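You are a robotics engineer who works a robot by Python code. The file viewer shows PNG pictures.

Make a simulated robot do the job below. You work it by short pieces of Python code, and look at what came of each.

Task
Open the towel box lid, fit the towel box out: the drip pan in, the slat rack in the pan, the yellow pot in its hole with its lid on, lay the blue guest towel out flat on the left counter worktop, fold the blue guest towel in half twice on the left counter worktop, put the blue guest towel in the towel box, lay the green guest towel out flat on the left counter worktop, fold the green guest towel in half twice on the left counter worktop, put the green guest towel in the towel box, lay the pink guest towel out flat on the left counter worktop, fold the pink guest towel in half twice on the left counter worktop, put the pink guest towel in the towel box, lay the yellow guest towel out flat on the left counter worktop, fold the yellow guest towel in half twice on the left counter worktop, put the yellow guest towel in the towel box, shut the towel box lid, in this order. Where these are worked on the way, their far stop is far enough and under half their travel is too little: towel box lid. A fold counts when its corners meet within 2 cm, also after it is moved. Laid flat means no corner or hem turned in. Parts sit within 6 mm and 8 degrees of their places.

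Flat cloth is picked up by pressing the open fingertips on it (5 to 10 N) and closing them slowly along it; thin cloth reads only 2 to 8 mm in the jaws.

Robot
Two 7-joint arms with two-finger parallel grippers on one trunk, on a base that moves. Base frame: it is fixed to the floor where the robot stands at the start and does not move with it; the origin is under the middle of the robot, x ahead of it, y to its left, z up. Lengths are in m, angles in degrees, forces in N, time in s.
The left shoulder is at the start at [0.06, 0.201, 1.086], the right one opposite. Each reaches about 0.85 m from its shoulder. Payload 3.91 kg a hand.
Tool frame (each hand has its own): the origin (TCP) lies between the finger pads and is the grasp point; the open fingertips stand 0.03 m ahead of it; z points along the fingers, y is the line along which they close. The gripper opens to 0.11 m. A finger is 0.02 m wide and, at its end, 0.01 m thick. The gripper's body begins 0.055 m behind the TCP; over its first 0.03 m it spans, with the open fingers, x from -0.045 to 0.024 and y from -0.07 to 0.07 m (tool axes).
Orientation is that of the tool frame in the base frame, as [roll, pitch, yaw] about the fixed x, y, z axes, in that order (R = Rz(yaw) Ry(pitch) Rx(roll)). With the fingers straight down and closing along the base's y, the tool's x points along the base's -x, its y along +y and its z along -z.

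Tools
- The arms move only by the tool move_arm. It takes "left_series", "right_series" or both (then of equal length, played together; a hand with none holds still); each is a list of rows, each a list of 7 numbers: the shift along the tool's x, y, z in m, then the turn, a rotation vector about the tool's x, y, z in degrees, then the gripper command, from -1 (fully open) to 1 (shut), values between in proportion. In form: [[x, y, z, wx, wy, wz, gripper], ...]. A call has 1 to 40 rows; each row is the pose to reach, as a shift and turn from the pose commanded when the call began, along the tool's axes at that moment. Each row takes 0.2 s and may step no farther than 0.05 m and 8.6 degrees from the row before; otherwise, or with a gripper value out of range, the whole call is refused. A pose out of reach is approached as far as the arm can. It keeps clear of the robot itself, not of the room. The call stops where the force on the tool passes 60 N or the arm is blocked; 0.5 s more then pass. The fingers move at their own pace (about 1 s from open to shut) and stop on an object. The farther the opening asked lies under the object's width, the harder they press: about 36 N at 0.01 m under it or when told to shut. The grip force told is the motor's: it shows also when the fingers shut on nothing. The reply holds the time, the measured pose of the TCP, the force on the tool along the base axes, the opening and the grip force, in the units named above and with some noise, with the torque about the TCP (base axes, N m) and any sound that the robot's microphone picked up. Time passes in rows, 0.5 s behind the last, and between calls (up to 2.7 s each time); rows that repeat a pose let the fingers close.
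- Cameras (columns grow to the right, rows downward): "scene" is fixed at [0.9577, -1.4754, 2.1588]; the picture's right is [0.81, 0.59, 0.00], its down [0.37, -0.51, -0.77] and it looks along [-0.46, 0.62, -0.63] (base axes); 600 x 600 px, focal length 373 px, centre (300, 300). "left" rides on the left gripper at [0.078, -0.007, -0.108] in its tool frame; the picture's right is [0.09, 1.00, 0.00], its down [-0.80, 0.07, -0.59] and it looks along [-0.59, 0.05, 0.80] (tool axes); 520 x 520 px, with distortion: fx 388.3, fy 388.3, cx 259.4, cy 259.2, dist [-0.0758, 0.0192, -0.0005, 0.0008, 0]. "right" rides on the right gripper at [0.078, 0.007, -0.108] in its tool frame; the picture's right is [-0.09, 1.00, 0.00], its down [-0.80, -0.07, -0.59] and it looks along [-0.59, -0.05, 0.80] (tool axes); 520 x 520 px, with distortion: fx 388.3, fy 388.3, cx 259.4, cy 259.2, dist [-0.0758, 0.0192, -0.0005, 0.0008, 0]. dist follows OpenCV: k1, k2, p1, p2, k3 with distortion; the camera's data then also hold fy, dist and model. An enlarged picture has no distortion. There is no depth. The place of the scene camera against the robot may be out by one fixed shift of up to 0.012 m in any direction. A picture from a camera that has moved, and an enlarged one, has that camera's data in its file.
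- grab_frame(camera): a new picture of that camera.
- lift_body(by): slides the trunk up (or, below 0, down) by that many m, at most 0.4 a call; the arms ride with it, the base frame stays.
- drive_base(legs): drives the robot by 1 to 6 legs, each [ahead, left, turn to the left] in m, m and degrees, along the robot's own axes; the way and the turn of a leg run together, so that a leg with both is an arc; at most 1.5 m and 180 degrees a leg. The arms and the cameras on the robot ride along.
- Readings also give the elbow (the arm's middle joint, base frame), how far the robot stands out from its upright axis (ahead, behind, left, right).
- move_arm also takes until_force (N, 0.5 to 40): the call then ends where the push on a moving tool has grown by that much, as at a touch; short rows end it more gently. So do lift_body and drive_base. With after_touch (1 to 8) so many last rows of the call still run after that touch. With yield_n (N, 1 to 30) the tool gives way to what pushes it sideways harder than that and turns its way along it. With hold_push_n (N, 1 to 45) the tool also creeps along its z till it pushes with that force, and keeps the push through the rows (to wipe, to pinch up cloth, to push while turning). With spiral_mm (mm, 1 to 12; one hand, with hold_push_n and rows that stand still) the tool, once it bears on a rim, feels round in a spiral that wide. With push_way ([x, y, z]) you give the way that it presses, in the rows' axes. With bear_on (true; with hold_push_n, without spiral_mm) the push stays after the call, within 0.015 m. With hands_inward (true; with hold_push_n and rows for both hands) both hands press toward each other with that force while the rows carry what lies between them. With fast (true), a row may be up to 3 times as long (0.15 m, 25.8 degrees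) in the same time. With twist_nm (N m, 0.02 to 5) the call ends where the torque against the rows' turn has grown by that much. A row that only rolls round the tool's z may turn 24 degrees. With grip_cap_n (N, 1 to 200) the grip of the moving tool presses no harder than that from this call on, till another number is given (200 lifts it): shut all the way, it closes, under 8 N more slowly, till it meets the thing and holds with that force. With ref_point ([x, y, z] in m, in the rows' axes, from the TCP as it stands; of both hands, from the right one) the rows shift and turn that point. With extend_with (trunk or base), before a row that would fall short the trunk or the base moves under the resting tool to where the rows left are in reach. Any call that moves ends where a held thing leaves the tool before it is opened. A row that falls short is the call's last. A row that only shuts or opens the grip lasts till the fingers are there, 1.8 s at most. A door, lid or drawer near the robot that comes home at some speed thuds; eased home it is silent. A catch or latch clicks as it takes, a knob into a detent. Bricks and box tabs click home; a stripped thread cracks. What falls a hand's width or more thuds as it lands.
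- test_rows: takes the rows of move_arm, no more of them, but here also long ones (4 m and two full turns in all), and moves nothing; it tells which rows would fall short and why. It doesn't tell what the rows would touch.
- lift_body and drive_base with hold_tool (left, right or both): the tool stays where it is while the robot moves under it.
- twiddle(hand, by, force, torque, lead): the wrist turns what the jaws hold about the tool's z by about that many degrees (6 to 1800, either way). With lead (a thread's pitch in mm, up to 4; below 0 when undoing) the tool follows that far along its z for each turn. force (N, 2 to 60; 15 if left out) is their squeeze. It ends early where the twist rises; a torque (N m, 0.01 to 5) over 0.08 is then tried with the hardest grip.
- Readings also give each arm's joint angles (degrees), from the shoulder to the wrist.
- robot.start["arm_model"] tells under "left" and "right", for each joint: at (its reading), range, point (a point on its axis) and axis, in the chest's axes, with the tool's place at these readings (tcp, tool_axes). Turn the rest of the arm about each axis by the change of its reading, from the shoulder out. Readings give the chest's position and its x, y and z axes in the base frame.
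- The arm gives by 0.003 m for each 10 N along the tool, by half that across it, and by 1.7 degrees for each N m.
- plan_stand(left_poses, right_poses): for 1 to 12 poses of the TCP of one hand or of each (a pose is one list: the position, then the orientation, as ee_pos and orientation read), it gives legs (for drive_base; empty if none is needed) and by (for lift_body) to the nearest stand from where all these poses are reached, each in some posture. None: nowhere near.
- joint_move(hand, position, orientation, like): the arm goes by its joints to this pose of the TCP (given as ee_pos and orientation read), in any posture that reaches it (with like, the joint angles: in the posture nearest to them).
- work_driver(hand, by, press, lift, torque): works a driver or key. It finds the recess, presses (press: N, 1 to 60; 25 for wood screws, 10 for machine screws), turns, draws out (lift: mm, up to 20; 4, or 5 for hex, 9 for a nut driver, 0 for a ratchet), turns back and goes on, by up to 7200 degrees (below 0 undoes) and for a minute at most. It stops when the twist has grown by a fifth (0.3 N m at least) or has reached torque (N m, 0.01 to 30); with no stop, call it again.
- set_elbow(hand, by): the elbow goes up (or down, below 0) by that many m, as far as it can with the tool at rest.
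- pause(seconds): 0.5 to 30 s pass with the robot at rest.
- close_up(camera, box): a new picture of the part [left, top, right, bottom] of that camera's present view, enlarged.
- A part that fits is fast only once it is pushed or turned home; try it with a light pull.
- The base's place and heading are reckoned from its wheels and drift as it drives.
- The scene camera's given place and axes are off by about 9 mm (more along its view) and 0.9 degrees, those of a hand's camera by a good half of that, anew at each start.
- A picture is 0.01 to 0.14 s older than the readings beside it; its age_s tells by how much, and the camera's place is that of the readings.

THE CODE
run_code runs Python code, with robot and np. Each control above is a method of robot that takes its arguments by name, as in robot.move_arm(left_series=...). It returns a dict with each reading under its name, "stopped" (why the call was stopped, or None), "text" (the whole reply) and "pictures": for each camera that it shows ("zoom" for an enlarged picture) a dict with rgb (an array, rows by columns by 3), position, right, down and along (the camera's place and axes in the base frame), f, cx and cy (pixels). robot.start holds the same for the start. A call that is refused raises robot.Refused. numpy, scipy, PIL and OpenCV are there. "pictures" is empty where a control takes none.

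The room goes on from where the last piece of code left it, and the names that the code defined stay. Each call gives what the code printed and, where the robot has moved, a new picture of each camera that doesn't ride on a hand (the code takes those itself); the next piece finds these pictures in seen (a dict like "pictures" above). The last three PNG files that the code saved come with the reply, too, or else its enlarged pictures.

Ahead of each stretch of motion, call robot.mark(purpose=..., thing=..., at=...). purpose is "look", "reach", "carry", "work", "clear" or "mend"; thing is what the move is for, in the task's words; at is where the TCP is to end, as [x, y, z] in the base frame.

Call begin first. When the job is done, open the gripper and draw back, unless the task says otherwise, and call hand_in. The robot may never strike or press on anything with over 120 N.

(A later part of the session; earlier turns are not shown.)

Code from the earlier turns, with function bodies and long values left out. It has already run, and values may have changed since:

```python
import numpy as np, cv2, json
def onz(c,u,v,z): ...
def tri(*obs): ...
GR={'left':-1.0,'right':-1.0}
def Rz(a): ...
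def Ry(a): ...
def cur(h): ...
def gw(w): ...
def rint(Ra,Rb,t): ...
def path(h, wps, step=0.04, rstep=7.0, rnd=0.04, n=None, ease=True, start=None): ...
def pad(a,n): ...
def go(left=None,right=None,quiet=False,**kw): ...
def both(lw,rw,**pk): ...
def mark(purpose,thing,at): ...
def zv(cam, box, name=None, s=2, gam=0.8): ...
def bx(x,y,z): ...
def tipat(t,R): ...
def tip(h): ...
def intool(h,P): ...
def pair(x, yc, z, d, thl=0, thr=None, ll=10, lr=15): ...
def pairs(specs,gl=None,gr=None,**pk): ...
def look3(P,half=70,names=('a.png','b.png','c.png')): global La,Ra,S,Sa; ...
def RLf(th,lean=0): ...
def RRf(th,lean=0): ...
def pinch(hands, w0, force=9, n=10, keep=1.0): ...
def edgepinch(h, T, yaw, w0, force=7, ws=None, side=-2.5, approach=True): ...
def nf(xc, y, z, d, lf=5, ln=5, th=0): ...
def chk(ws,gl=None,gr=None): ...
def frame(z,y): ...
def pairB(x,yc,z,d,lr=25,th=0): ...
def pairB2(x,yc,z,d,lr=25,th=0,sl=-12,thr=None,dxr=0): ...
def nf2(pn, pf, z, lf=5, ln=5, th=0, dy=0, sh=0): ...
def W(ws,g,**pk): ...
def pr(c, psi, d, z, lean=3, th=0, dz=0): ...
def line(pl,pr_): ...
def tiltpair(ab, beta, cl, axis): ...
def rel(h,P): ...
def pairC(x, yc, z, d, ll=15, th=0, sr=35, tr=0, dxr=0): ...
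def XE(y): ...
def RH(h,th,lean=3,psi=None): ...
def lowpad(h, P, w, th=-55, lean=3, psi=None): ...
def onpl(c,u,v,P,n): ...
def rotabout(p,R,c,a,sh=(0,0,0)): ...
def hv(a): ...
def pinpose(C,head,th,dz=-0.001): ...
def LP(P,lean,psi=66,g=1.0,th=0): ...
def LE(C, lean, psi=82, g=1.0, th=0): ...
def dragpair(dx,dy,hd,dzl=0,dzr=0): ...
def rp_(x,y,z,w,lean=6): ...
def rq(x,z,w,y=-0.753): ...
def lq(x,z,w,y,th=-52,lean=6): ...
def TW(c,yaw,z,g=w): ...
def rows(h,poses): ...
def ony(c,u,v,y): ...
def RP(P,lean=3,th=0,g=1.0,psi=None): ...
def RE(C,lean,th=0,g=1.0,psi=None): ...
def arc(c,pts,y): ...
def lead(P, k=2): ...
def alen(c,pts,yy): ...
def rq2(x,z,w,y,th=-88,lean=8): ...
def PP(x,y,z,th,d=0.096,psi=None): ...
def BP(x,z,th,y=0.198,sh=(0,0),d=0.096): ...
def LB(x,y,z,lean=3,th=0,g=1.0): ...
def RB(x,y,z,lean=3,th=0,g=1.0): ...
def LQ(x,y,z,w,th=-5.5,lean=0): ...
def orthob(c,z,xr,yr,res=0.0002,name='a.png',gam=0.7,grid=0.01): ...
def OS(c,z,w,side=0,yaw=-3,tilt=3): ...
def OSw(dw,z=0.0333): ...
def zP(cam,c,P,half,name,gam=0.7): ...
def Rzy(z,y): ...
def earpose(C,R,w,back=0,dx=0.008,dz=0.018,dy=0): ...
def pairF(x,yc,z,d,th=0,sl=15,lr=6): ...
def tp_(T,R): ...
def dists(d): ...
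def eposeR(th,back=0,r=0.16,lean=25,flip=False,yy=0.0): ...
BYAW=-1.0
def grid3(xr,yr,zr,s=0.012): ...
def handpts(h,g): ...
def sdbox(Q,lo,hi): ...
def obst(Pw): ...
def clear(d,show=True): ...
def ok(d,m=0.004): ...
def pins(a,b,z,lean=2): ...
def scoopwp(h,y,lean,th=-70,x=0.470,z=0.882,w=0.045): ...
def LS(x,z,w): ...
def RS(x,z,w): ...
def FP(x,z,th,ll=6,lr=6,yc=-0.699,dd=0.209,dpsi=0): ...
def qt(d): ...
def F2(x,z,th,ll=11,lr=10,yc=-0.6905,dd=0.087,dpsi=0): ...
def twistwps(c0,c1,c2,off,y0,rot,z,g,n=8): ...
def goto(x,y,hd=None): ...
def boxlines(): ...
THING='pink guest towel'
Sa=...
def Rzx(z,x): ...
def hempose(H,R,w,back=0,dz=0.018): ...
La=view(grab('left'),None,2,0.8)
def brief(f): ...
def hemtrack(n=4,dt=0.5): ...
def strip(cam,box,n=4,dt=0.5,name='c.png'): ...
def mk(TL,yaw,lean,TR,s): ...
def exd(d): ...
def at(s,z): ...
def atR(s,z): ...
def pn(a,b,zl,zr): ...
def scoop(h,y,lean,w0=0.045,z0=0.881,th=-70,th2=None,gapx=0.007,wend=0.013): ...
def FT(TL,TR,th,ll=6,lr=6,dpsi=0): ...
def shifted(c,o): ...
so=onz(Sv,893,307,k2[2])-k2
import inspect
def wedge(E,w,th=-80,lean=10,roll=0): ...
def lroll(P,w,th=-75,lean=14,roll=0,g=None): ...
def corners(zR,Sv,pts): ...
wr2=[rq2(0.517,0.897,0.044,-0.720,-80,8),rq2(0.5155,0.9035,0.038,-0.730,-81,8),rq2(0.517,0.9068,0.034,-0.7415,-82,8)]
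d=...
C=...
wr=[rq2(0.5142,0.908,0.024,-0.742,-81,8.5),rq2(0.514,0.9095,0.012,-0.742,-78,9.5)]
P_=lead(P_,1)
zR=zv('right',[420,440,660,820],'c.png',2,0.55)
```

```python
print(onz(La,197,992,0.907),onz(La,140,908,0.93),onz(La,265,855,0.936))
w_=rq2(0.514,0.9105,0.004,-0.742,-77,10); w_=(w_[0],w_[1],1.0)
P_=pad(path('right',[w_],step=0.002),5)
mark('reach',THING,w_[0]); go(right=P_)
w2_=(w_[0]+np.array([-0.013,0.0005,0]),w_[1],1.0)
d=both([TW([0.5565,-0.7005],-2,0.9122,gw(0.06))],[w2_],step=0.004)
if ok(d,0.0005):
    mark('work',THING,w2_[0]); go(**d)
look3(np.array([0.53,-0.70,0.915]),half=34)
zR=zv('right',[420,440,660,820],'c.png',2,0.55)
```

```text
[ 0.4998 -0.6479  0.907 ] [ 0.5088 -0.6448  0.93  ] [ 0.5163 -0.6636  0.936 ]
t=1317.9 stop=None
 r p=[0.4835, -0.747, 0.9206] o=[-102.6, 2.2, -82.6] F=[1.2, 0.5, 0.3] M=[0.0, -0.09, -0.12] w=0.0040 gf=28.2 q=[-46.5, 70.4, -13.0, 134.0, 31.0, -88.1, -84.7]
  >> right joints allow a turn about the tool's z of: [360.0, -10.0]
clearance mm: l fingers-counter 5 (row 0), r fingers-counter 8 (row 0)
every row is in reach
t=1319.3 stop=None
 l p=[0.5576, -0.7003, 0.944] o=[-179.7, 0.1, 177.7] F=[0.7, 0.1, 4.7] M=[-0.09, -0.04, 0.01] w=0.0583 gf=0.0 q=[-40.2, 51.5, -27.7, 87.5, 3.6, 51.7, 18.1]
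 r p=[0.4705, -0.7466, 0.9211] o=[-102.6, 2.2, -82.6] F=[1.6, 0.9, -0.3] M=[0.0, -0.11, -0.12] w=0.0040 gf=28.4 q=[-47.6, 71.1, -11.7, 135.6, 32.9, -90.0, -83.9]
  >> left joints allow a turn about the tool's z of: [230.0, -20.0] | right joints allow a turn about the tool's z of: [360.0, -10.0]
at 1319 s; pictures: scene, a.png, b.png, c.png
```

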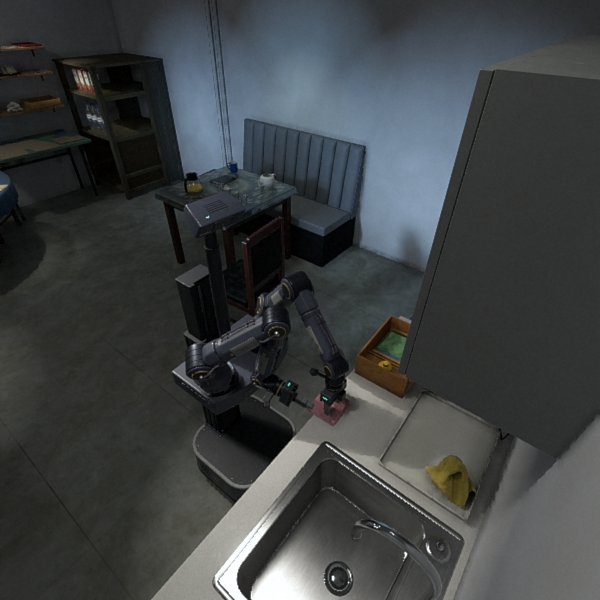

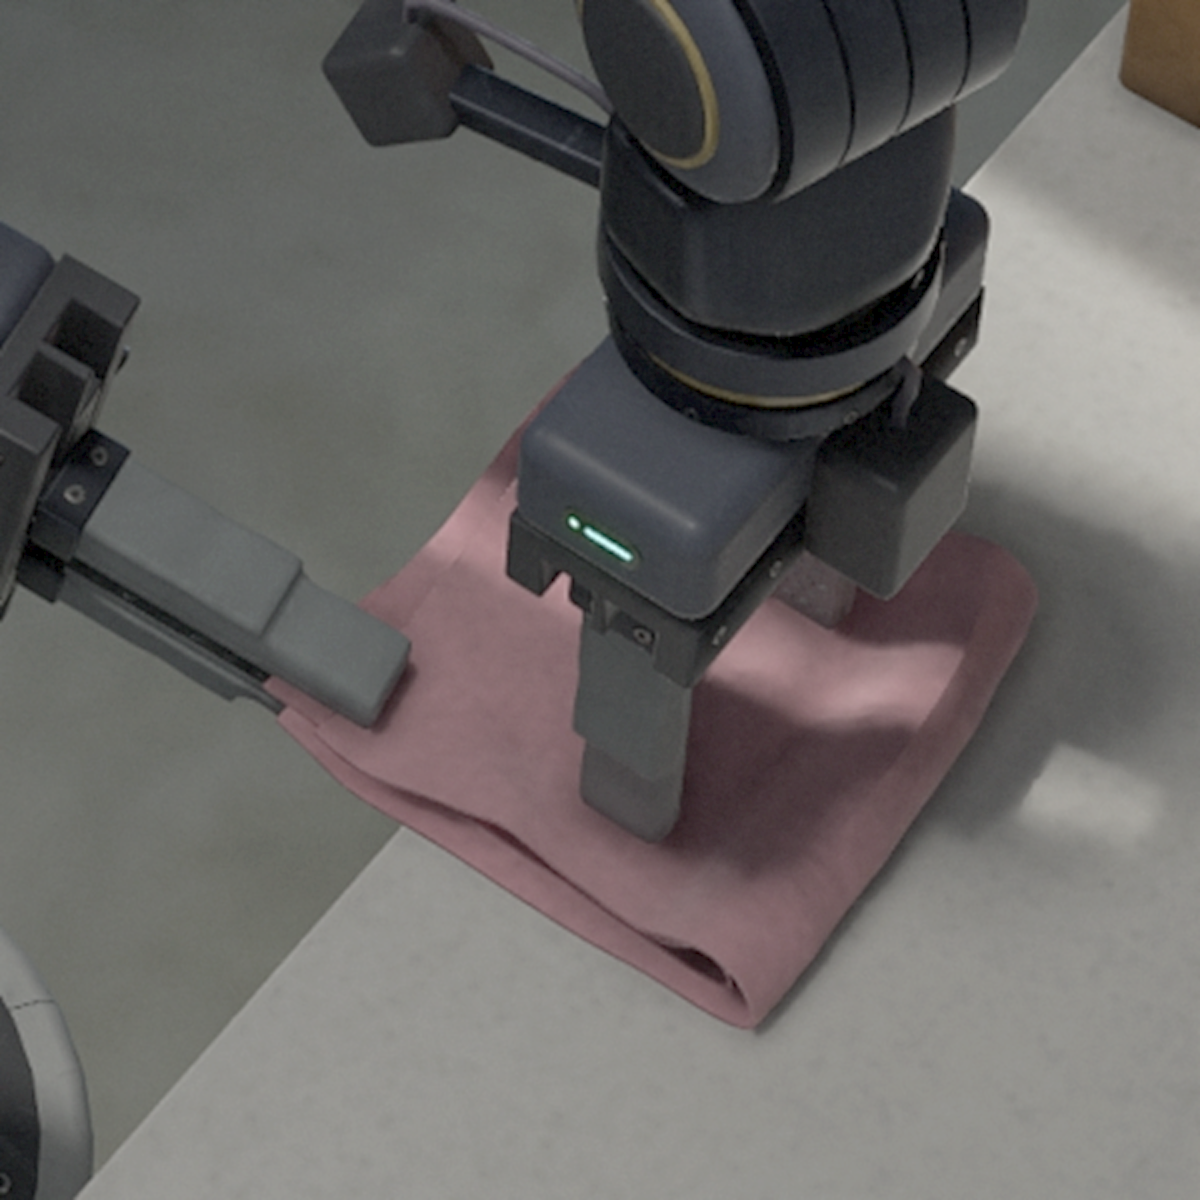

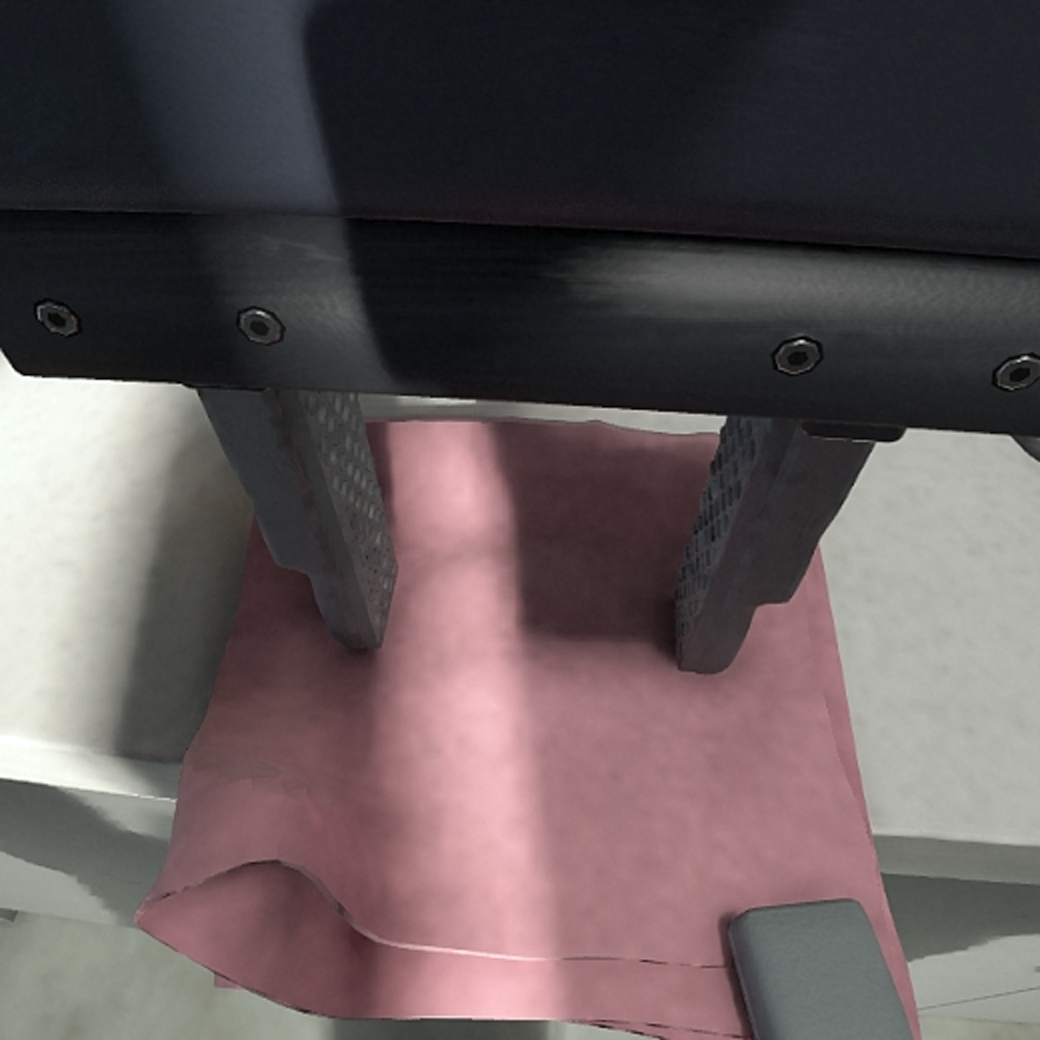

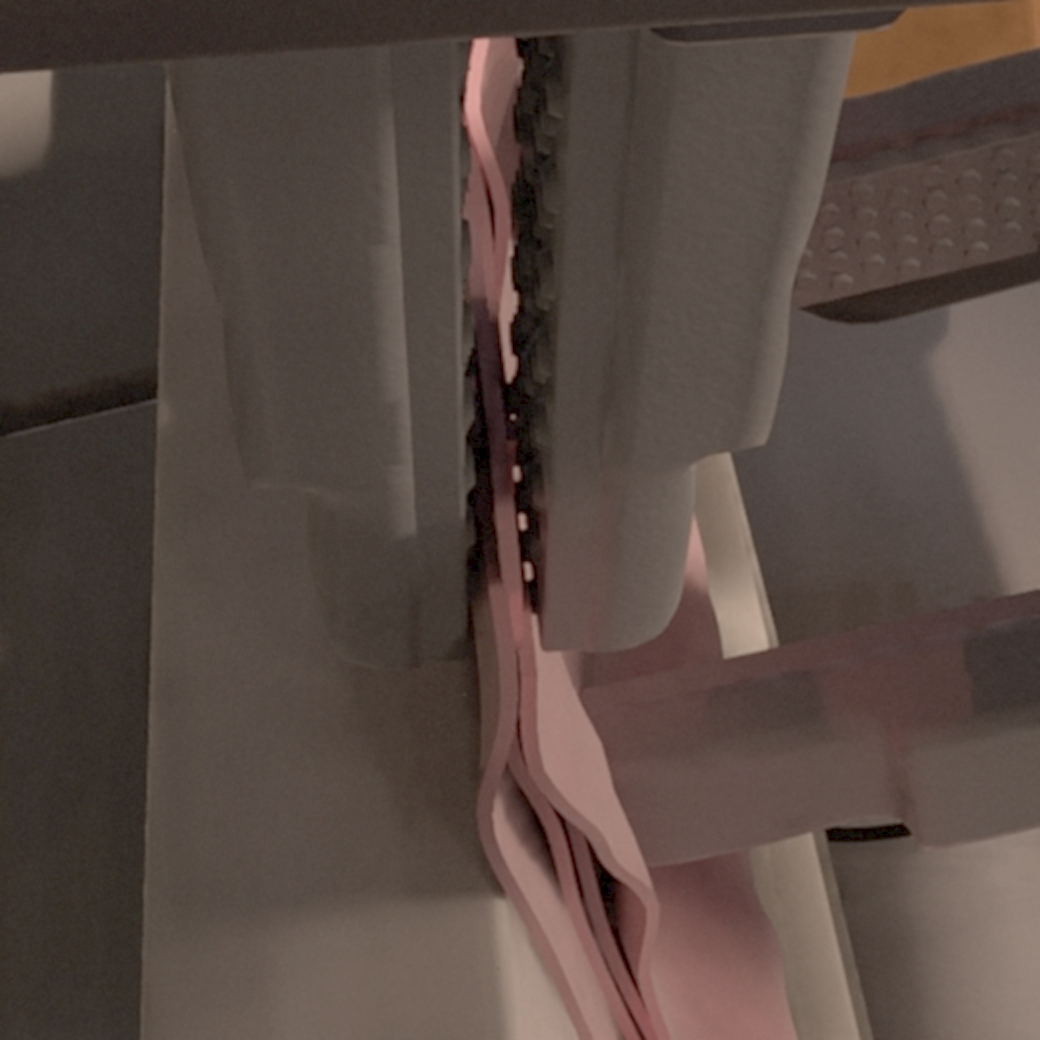

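```python
pL,RL=cur('left')[:2]
wl=[(pL+np.array([0,0,0.025]),RL,gw(0.06)),
    (np.array([0.55,-0.675,1.005]),rint(RL,lowpad('left',[0.52,-0.635,0.975],0.06,-22,14)[1],0.4),gw(0.06)),
    lowpad('left',[0.505,-0.628,0.97],0.06,-24,14),
    lowpad('left',[0.462,-0.630,0.93],0.06,-50,16),
    lowpad('left',[0.457,-0.642,0.893],0.064,-66,16),
    lowpad('left',[0.47,-0.652,0.875],0.068,-72,15)]
d=dict(left=path('left',wl,step=0.03,rstep=7,rnd=0.02))
print(len(d['left']))
if ok(d,0.002):
    mark('reach',THING,wl[-1][0]); go(**d)
    look3(np.array([0.53,-0.70,0.915]),half=34)
```

```text
23
clearance mm: l fingers-counter 23 (row 0)
every row is in reach
t=1324.9 stop=None
 l p=[0.4537, -0.6425, 0.9164] o=[107.5, 5.0, 73.4] F=[0.2, 0.8, 0.6] M=[-0.02, 0.08, -0.1] w=0.0684 gf=0.0 q=[-32.5, 69.1, -21.0, 146.7, 6.4, -98.5, -80.6]
  >> left joints allow a turn about the tool's z of: [0.0, -280.0]
at 1325 s; pictures: scene, a.png, b.png, c.png
```

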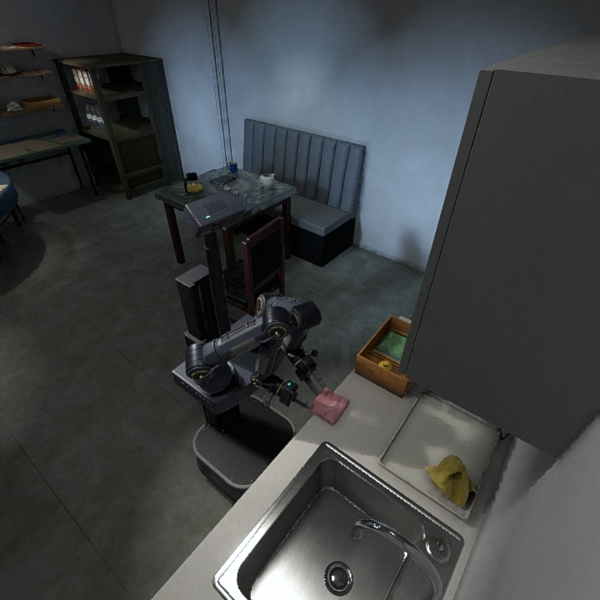

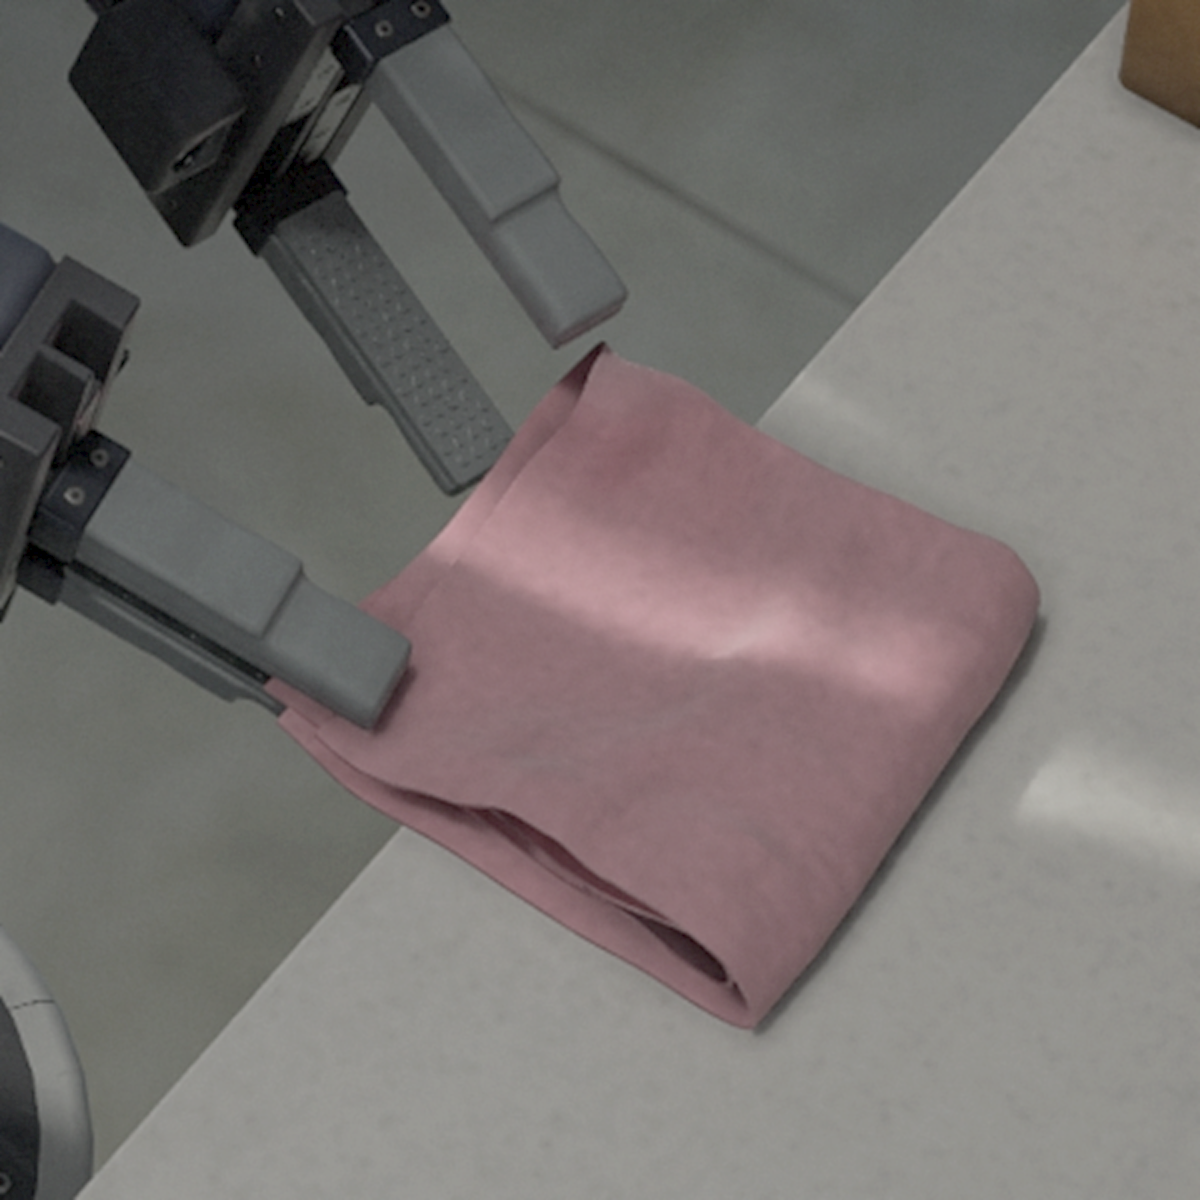

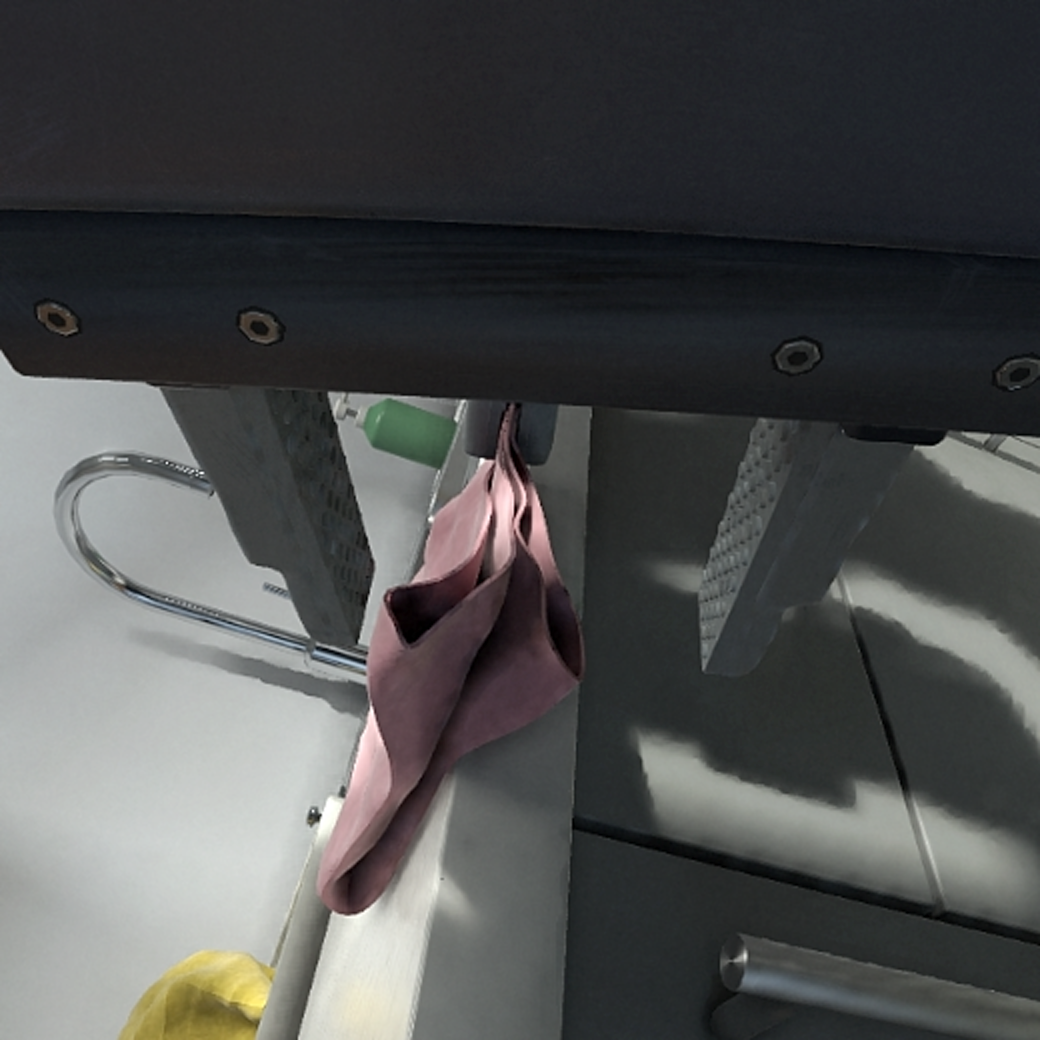

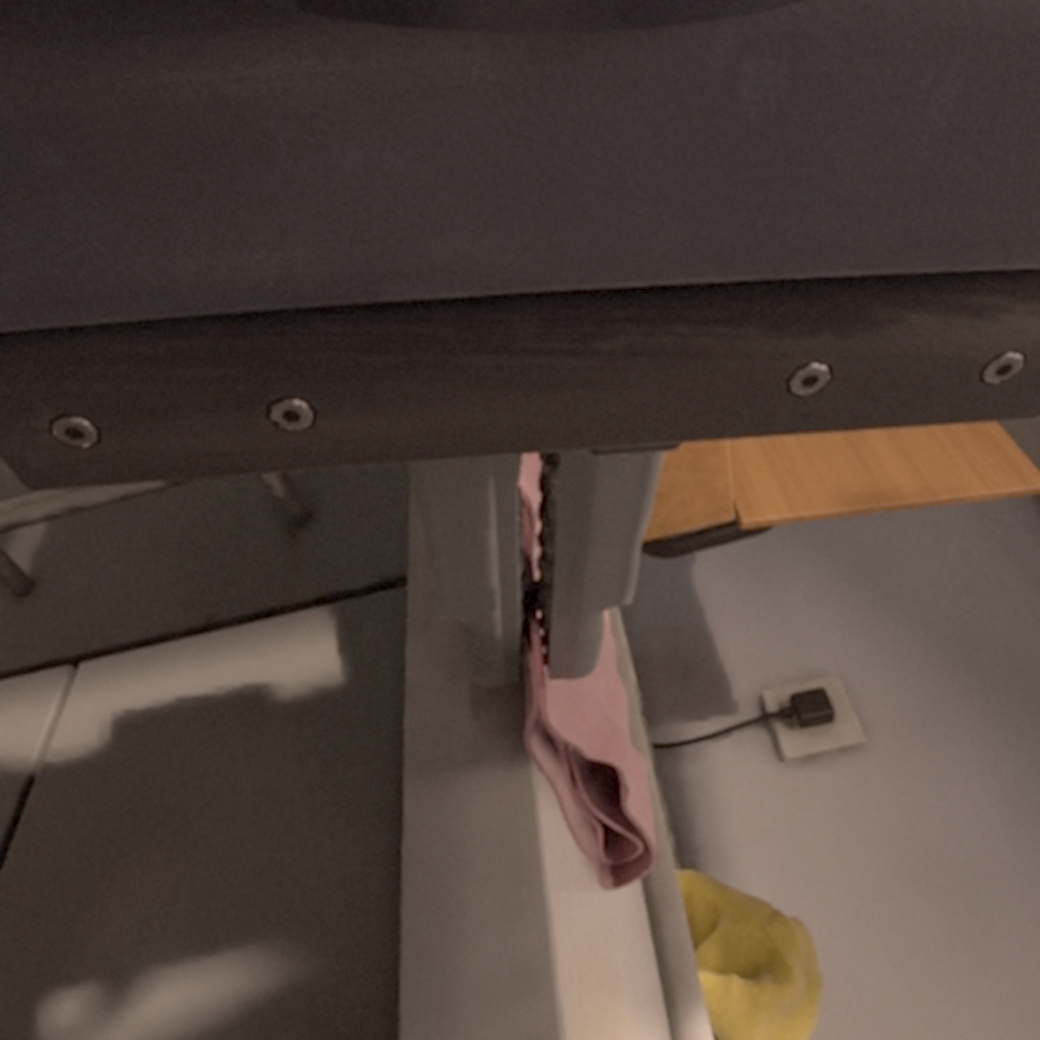

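```python
Ss=shifted(Sa,so)
print('upF',tri((La,412,645),(Ss,605,344)))
print('hump',tri((La,387,596),(Ss,582,398)))
for y in (-0.640,-0.644,-0.648): print('loF',ony(La,580,678,y))
print(onz(La,447,775,0.909))
print(tip('right'))
```

```text
upF (array([ 0.4917, -0.6479,  0.9282]), [0.0019, 0.0019])
hump (array([ 0.4991, -0.668 ,  0.9359]), [0.0026, 0.0026])
loF [ 0.481  -0.64    0.8963]
loF [ 0.4851 -0.644   0.8946]
loF [ 0.4892 -0.648   0.893 ]
[ 0.5341 -0.6477  0.909 ]
[ 0.4996 -0.7425  0.9141]
at 1325 s; pictures: none, as the robot has not moved
```

```python
wl=[lowpad('left',[0.495,-0.657,0.875],0.07,-72,15),lowpad('left',[0.516,-0.660,0.877],0.07,-73,15),lowpad('left',[0.5165,-0.660,0.887],0.058,-74,14),lowpad('left',[0.5135,-0.659,0.901],0.04,-76,14),lowpad('left',[0.512,-0.658,0.9085],0.022,-76,14)]
d=dict(left=lead(path('left',wl,step=0.008,rnd=0.005),1))
print(len(d['left']))
if ok(d,0.002):
    mark('reach',THING,wl[-1][0]); go(**d)
    look3(np.array([0.53,-0.70,0.915]),half=34)
    zL=zv('left',[400,400,700,800],'b.png',2,0.7)
```

```text
10
clearance mm: l fingers-counter 4 (row 6)
every row is in reach
t=1327.2 stop=None
 l p=[0.4874, -0.6488, 0.9257] o=[103.9, 3.7, 74.0] F=[0.4, 0.8, 0.4] M=[-0.01, 0.06, -0.11] w=0.0216 gf=0.1 q=[-33.5, 66.8, -22.5, 141.6, 7.0, -94.5, -81.7]
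  >> left joints allow a turn about the tool's z of: [0.0, -310.0]
at 1327 s; pictures: scene, a.png, c.png, b.png
```

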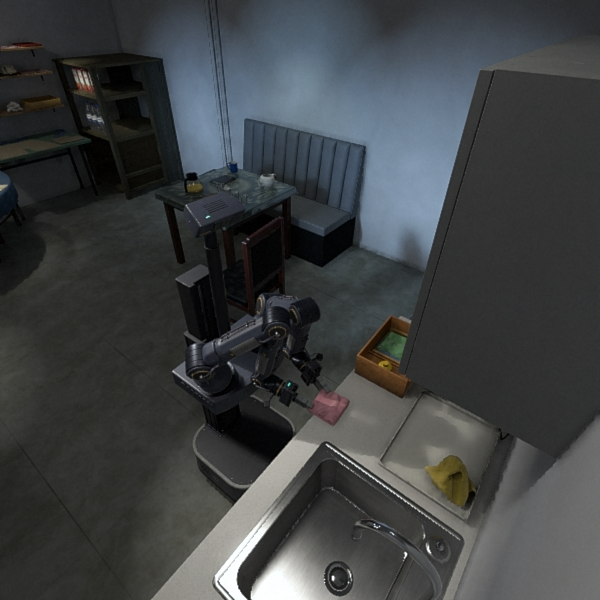

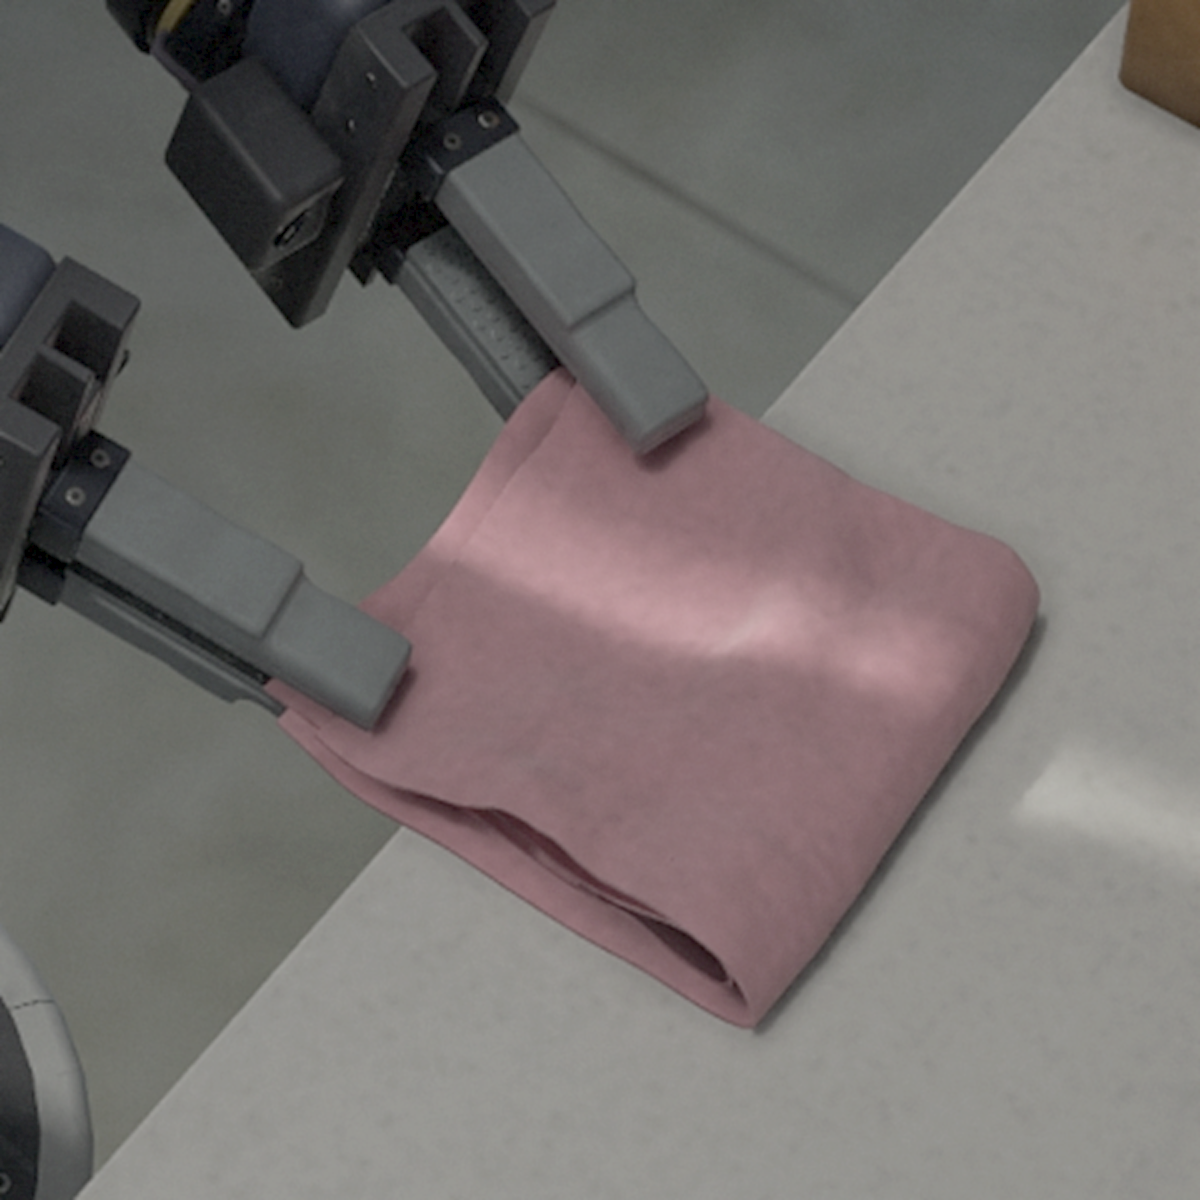

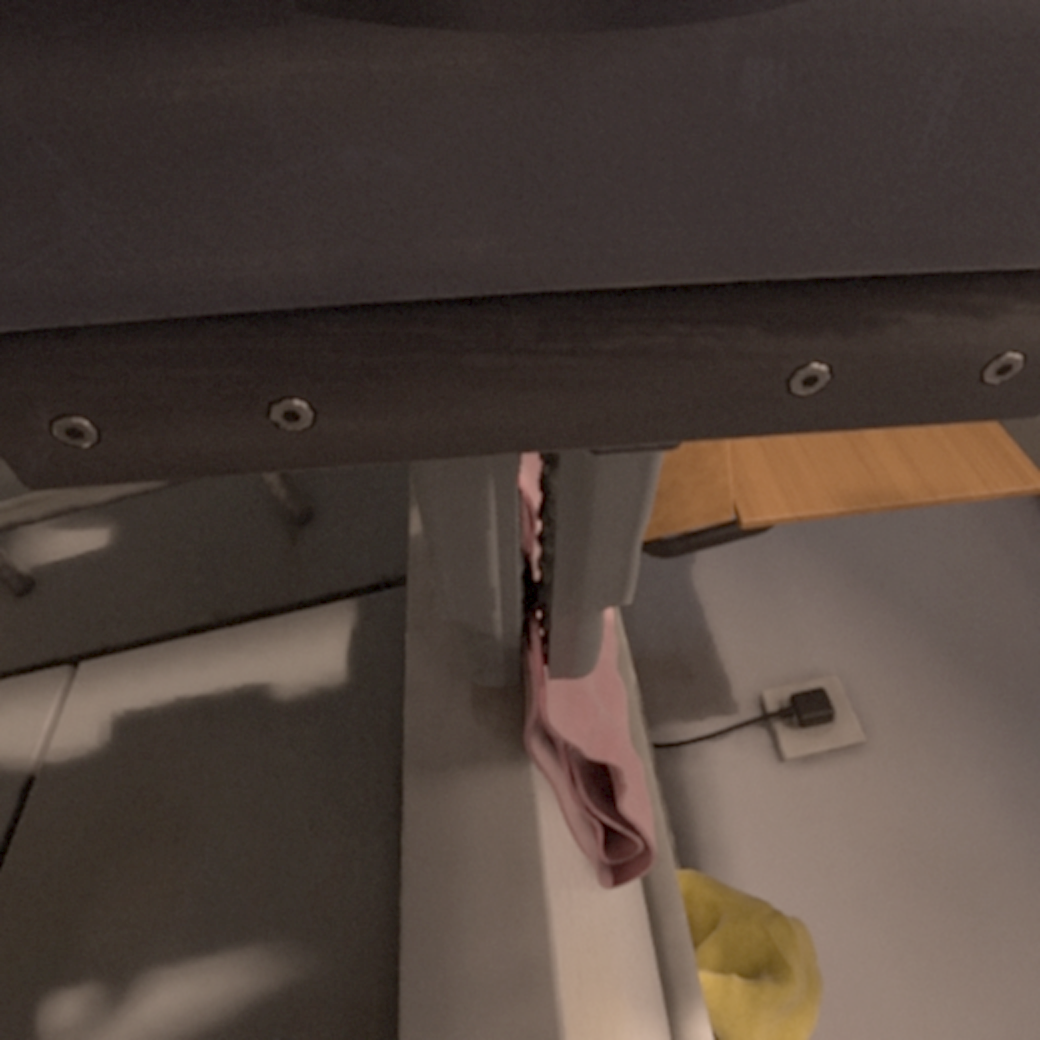

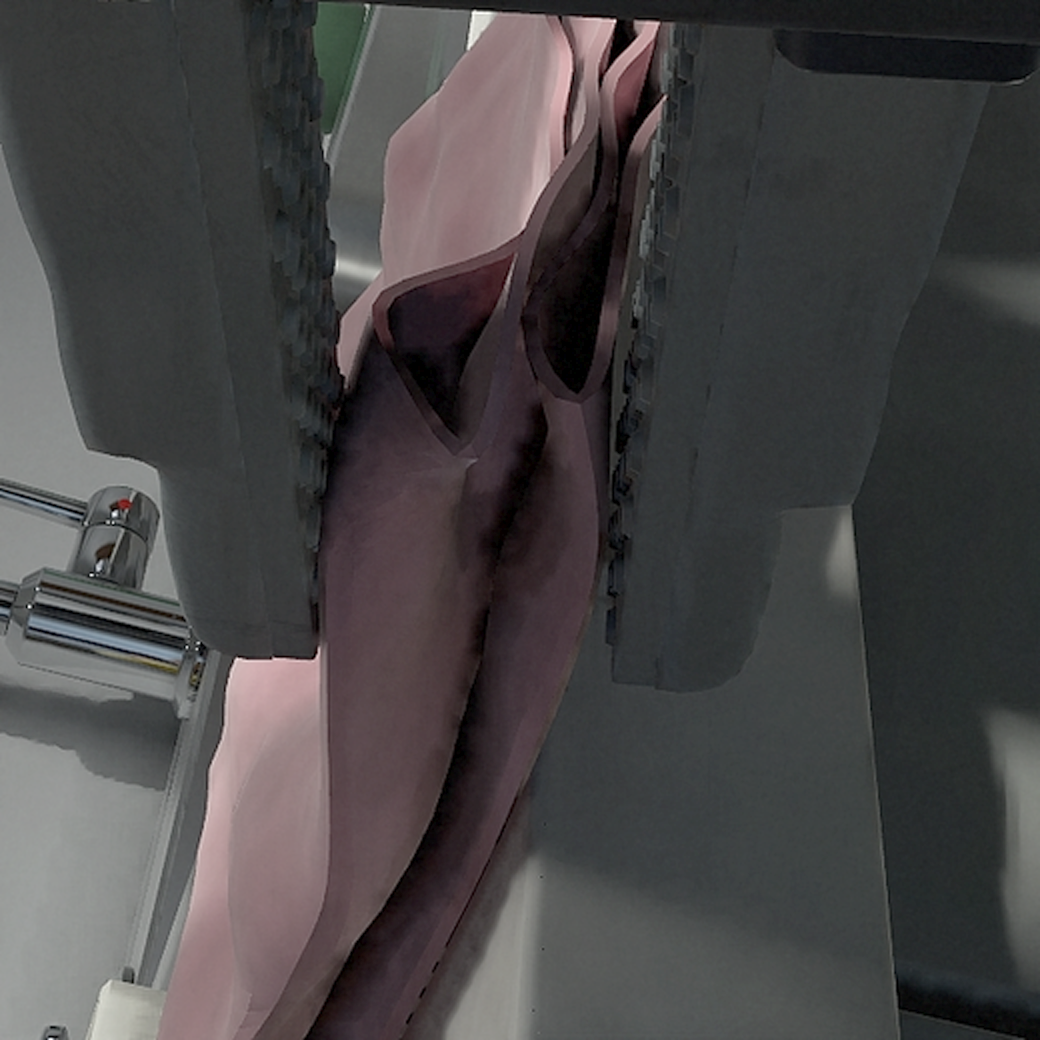

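```python
w_=lowpad('left',[0.5115,-0.6575,0.9112],0.004,-76,14); w_=(w_[0],w_[1],1.0)
P_=pad(lead(path('left',[w_],step=0.003),1),7)
mark('reach',THING,w_[0]); go(left=P_)
look3(np.array([0.53,-0.70,0.915]),half=34)
Ss=shifted(Sa,so)
Q=np.array([onz(Ss,278,716,0.915),onz(Ss,752,1028,0.914),onz(Ss,1038,610,0.917),onz(Ss,770,420,0.918)])
print(Q)
for f in (PP(0.523,-0.696,0.955,-66,d=0.0875),BP(0.067,0.084,-35,0.208,d=0.0875)):
    for h in f: print(h[0],h[1][:,2])
```

```text
t=1328.7 stop=None
 l p=[0.4844, -0.6483, 0.9199] o=[103.6, 3.4, 73.9] F=[1.0, 0.7, 1.8] M=[-0.02, -0.01, -0.13] w=0.0043 gf=12.7 q=[-31.3, 68.3, -20.7, 141.4, 6.8, -96.8, -83.4]
  >> left joints allow a turn about the tool's z of: [0.0, -300.0]
[[ 0.4827 -0.7666  0.915 ]
 [ 0.6064 -0.7689  0.914 ]
 [ 0.6031 -0.6452  0.917 ]
 [ 0.5285 -0.638   0.918 ]]
[ 0.4981 -0.6455  0.967 ] [ 0.8886 -0.2259 -0.3993]
[ 0.4941 -0.7439  0.967 ] [ 0.9058  0.1382 -0.4006]
[ 0.6016 -0.2387  1.0155] [ 0.5551 -0.2128 -0.8041]
[ 0.5977 -0.337   1.0156] [ 0.5712  0.1513 -0.8067]
at 1329 s; pictures: scene, a.png, b.png, c.png
```

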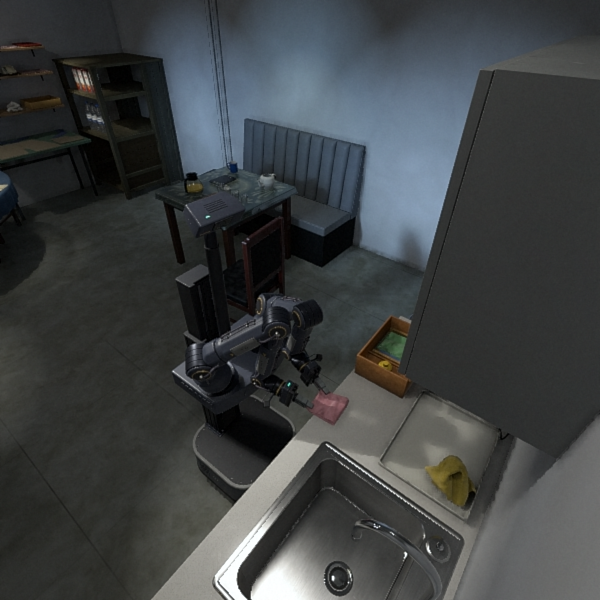

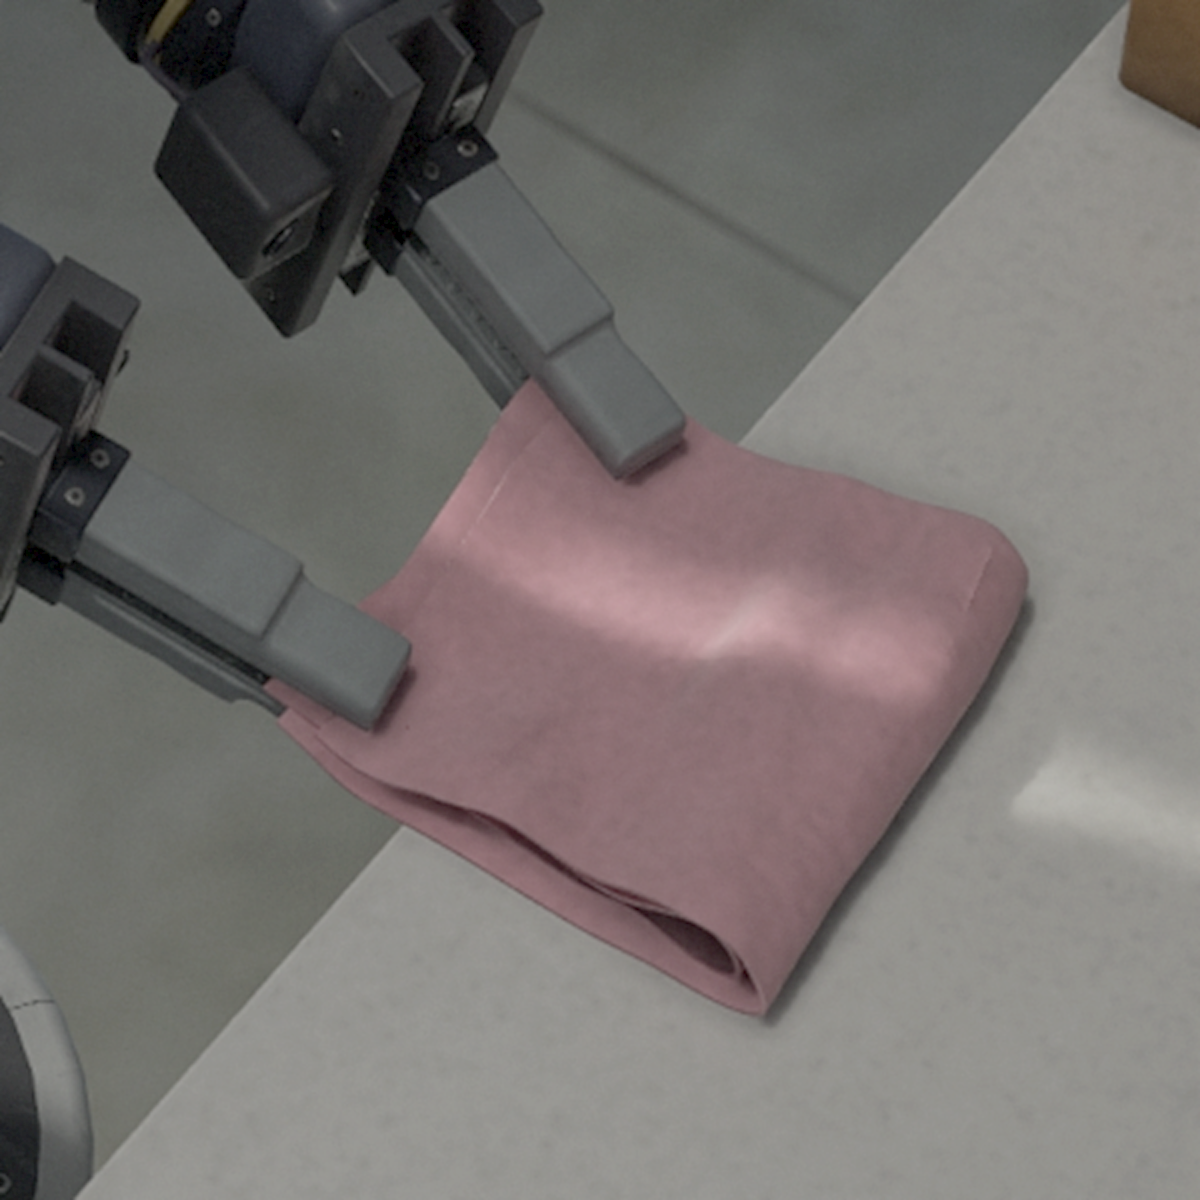

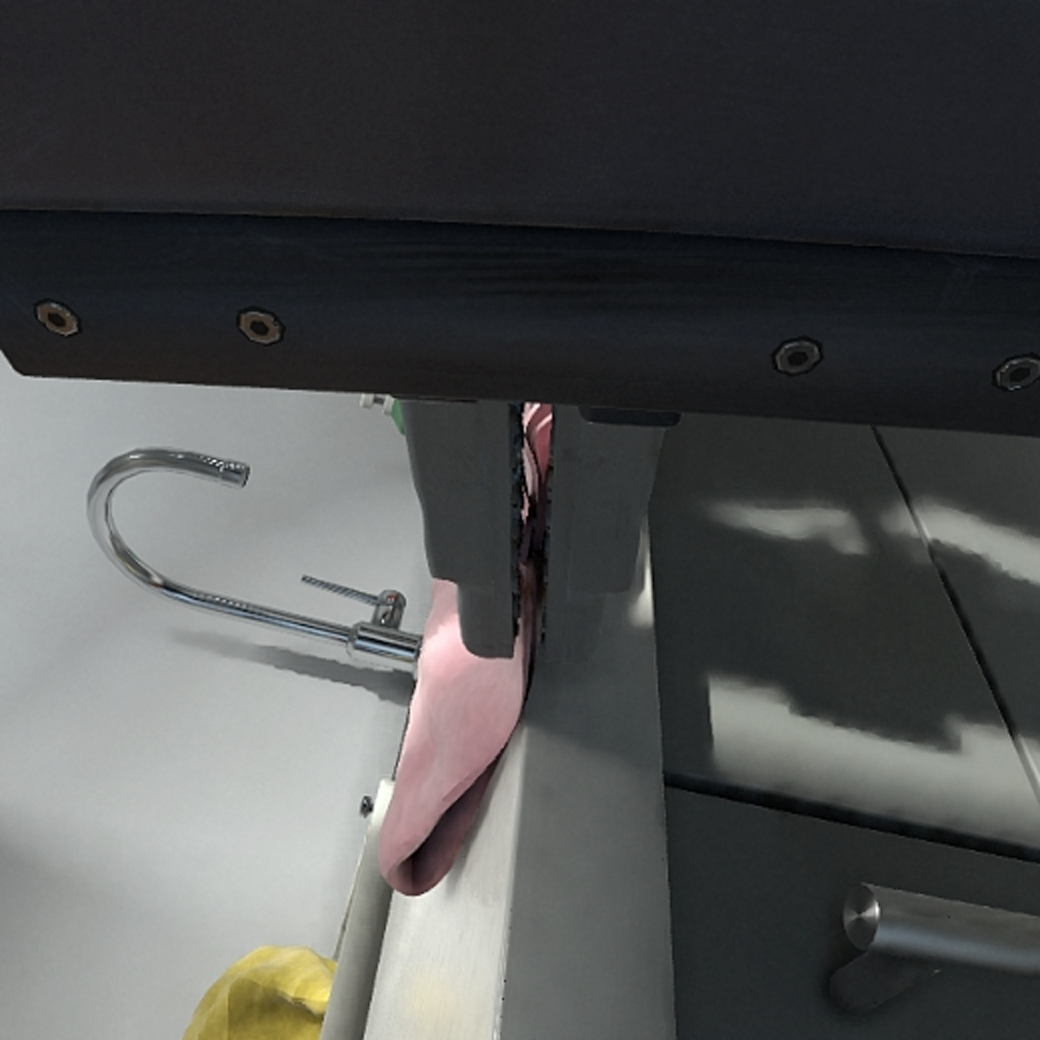

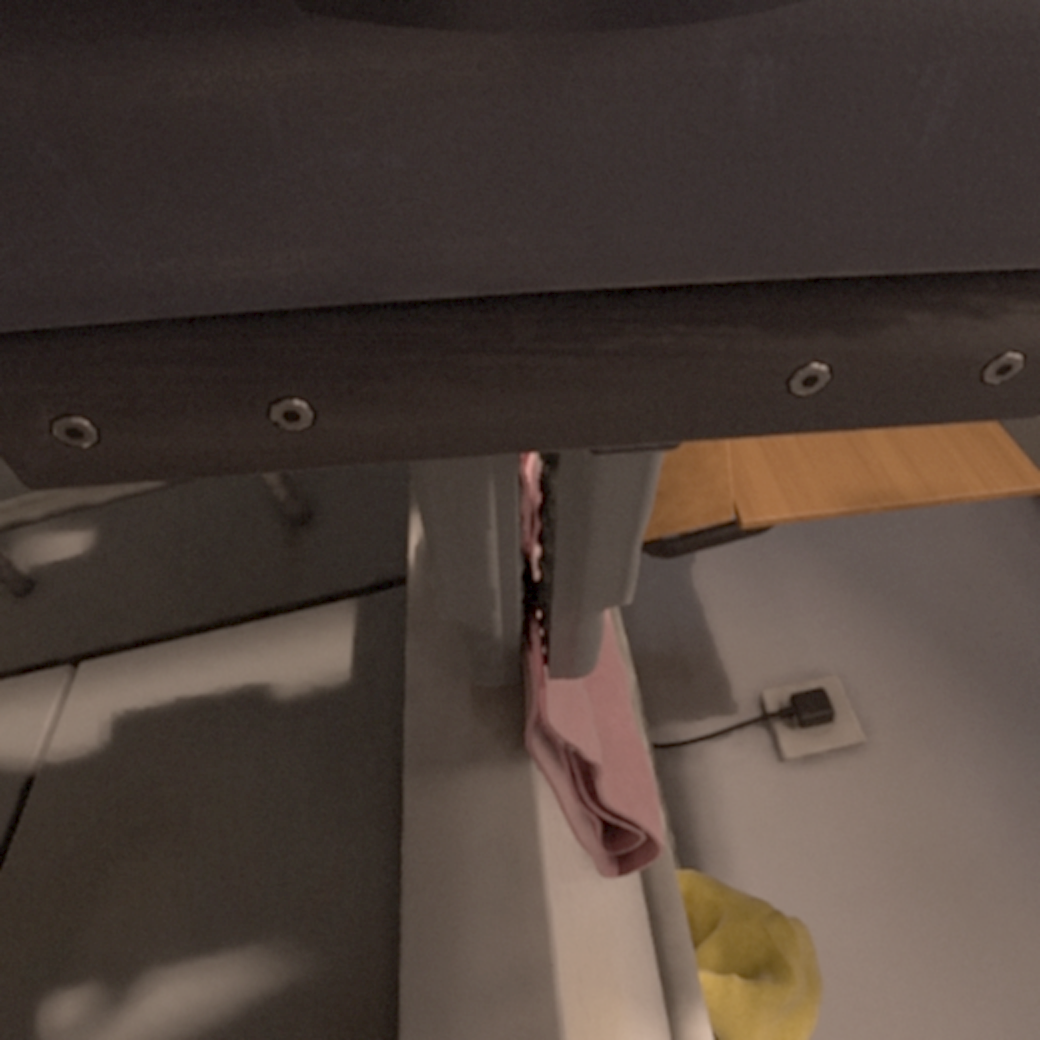

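```python
def setgrip(th0,yaw0):
    global GR
    GR={}
    t={h:cur(h)[0]+0.03*cur(h)[1][:,2] for h in ('left','right')}
    c0=(t['left']+t['right'])/2
    for h in t: GR[h]=(Rz(-yaw0)@(cur(h)[0]-c0),Rz(-yaw0)@cur(h)[1])
    GR['th0']=th0; GR['c0']=c0
    print('c0',c0)
def RC(c,th,yaw):
    Q=Rz(yaw)@Ry(th-GR['th0'])
    return tuple((np.array(c,float)+Q@GR[h][0],Q@GR[h][1]) for h in ('left','right'))
def RB(x,z,th,y=0.206,dy=0):
    return RC(bx(x,y,z),th,BYAW+dy)
setgrip(-76.5,0.0)
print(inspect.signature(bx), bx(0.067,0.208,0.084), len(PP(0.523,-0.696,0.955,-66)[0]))
for h in RB(0.067,0.084,-35,0.208): print(h[0],h[1][:,2])
ws=[RC([0.523,-0.696,0.955],-66,0),RC([0.552,-0.69,1.03],-40,-0.5),RC([0.56,-0.665,1.16],-22,-1)]
d=W(ws,1.0,step=0.025)
print({k:len(v) for k,v in d.items()}); print(ok(d,0.002))
```

```text
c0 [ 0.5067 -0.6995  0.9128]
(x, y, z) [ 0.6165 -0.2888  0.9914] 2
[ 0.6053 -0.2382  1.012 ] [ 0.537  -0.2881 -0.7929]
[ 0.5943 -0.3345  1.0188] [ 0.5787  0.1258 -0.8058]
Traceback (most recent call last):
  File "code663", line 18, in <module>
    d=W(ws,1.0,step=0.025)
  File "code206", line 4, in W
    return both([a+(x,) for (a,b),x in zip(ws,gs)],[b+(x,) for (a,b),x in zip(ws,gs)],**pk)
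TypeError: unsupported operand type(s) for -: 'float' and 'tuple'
at 1329 s; pictures: none, as the robot has not moved
```

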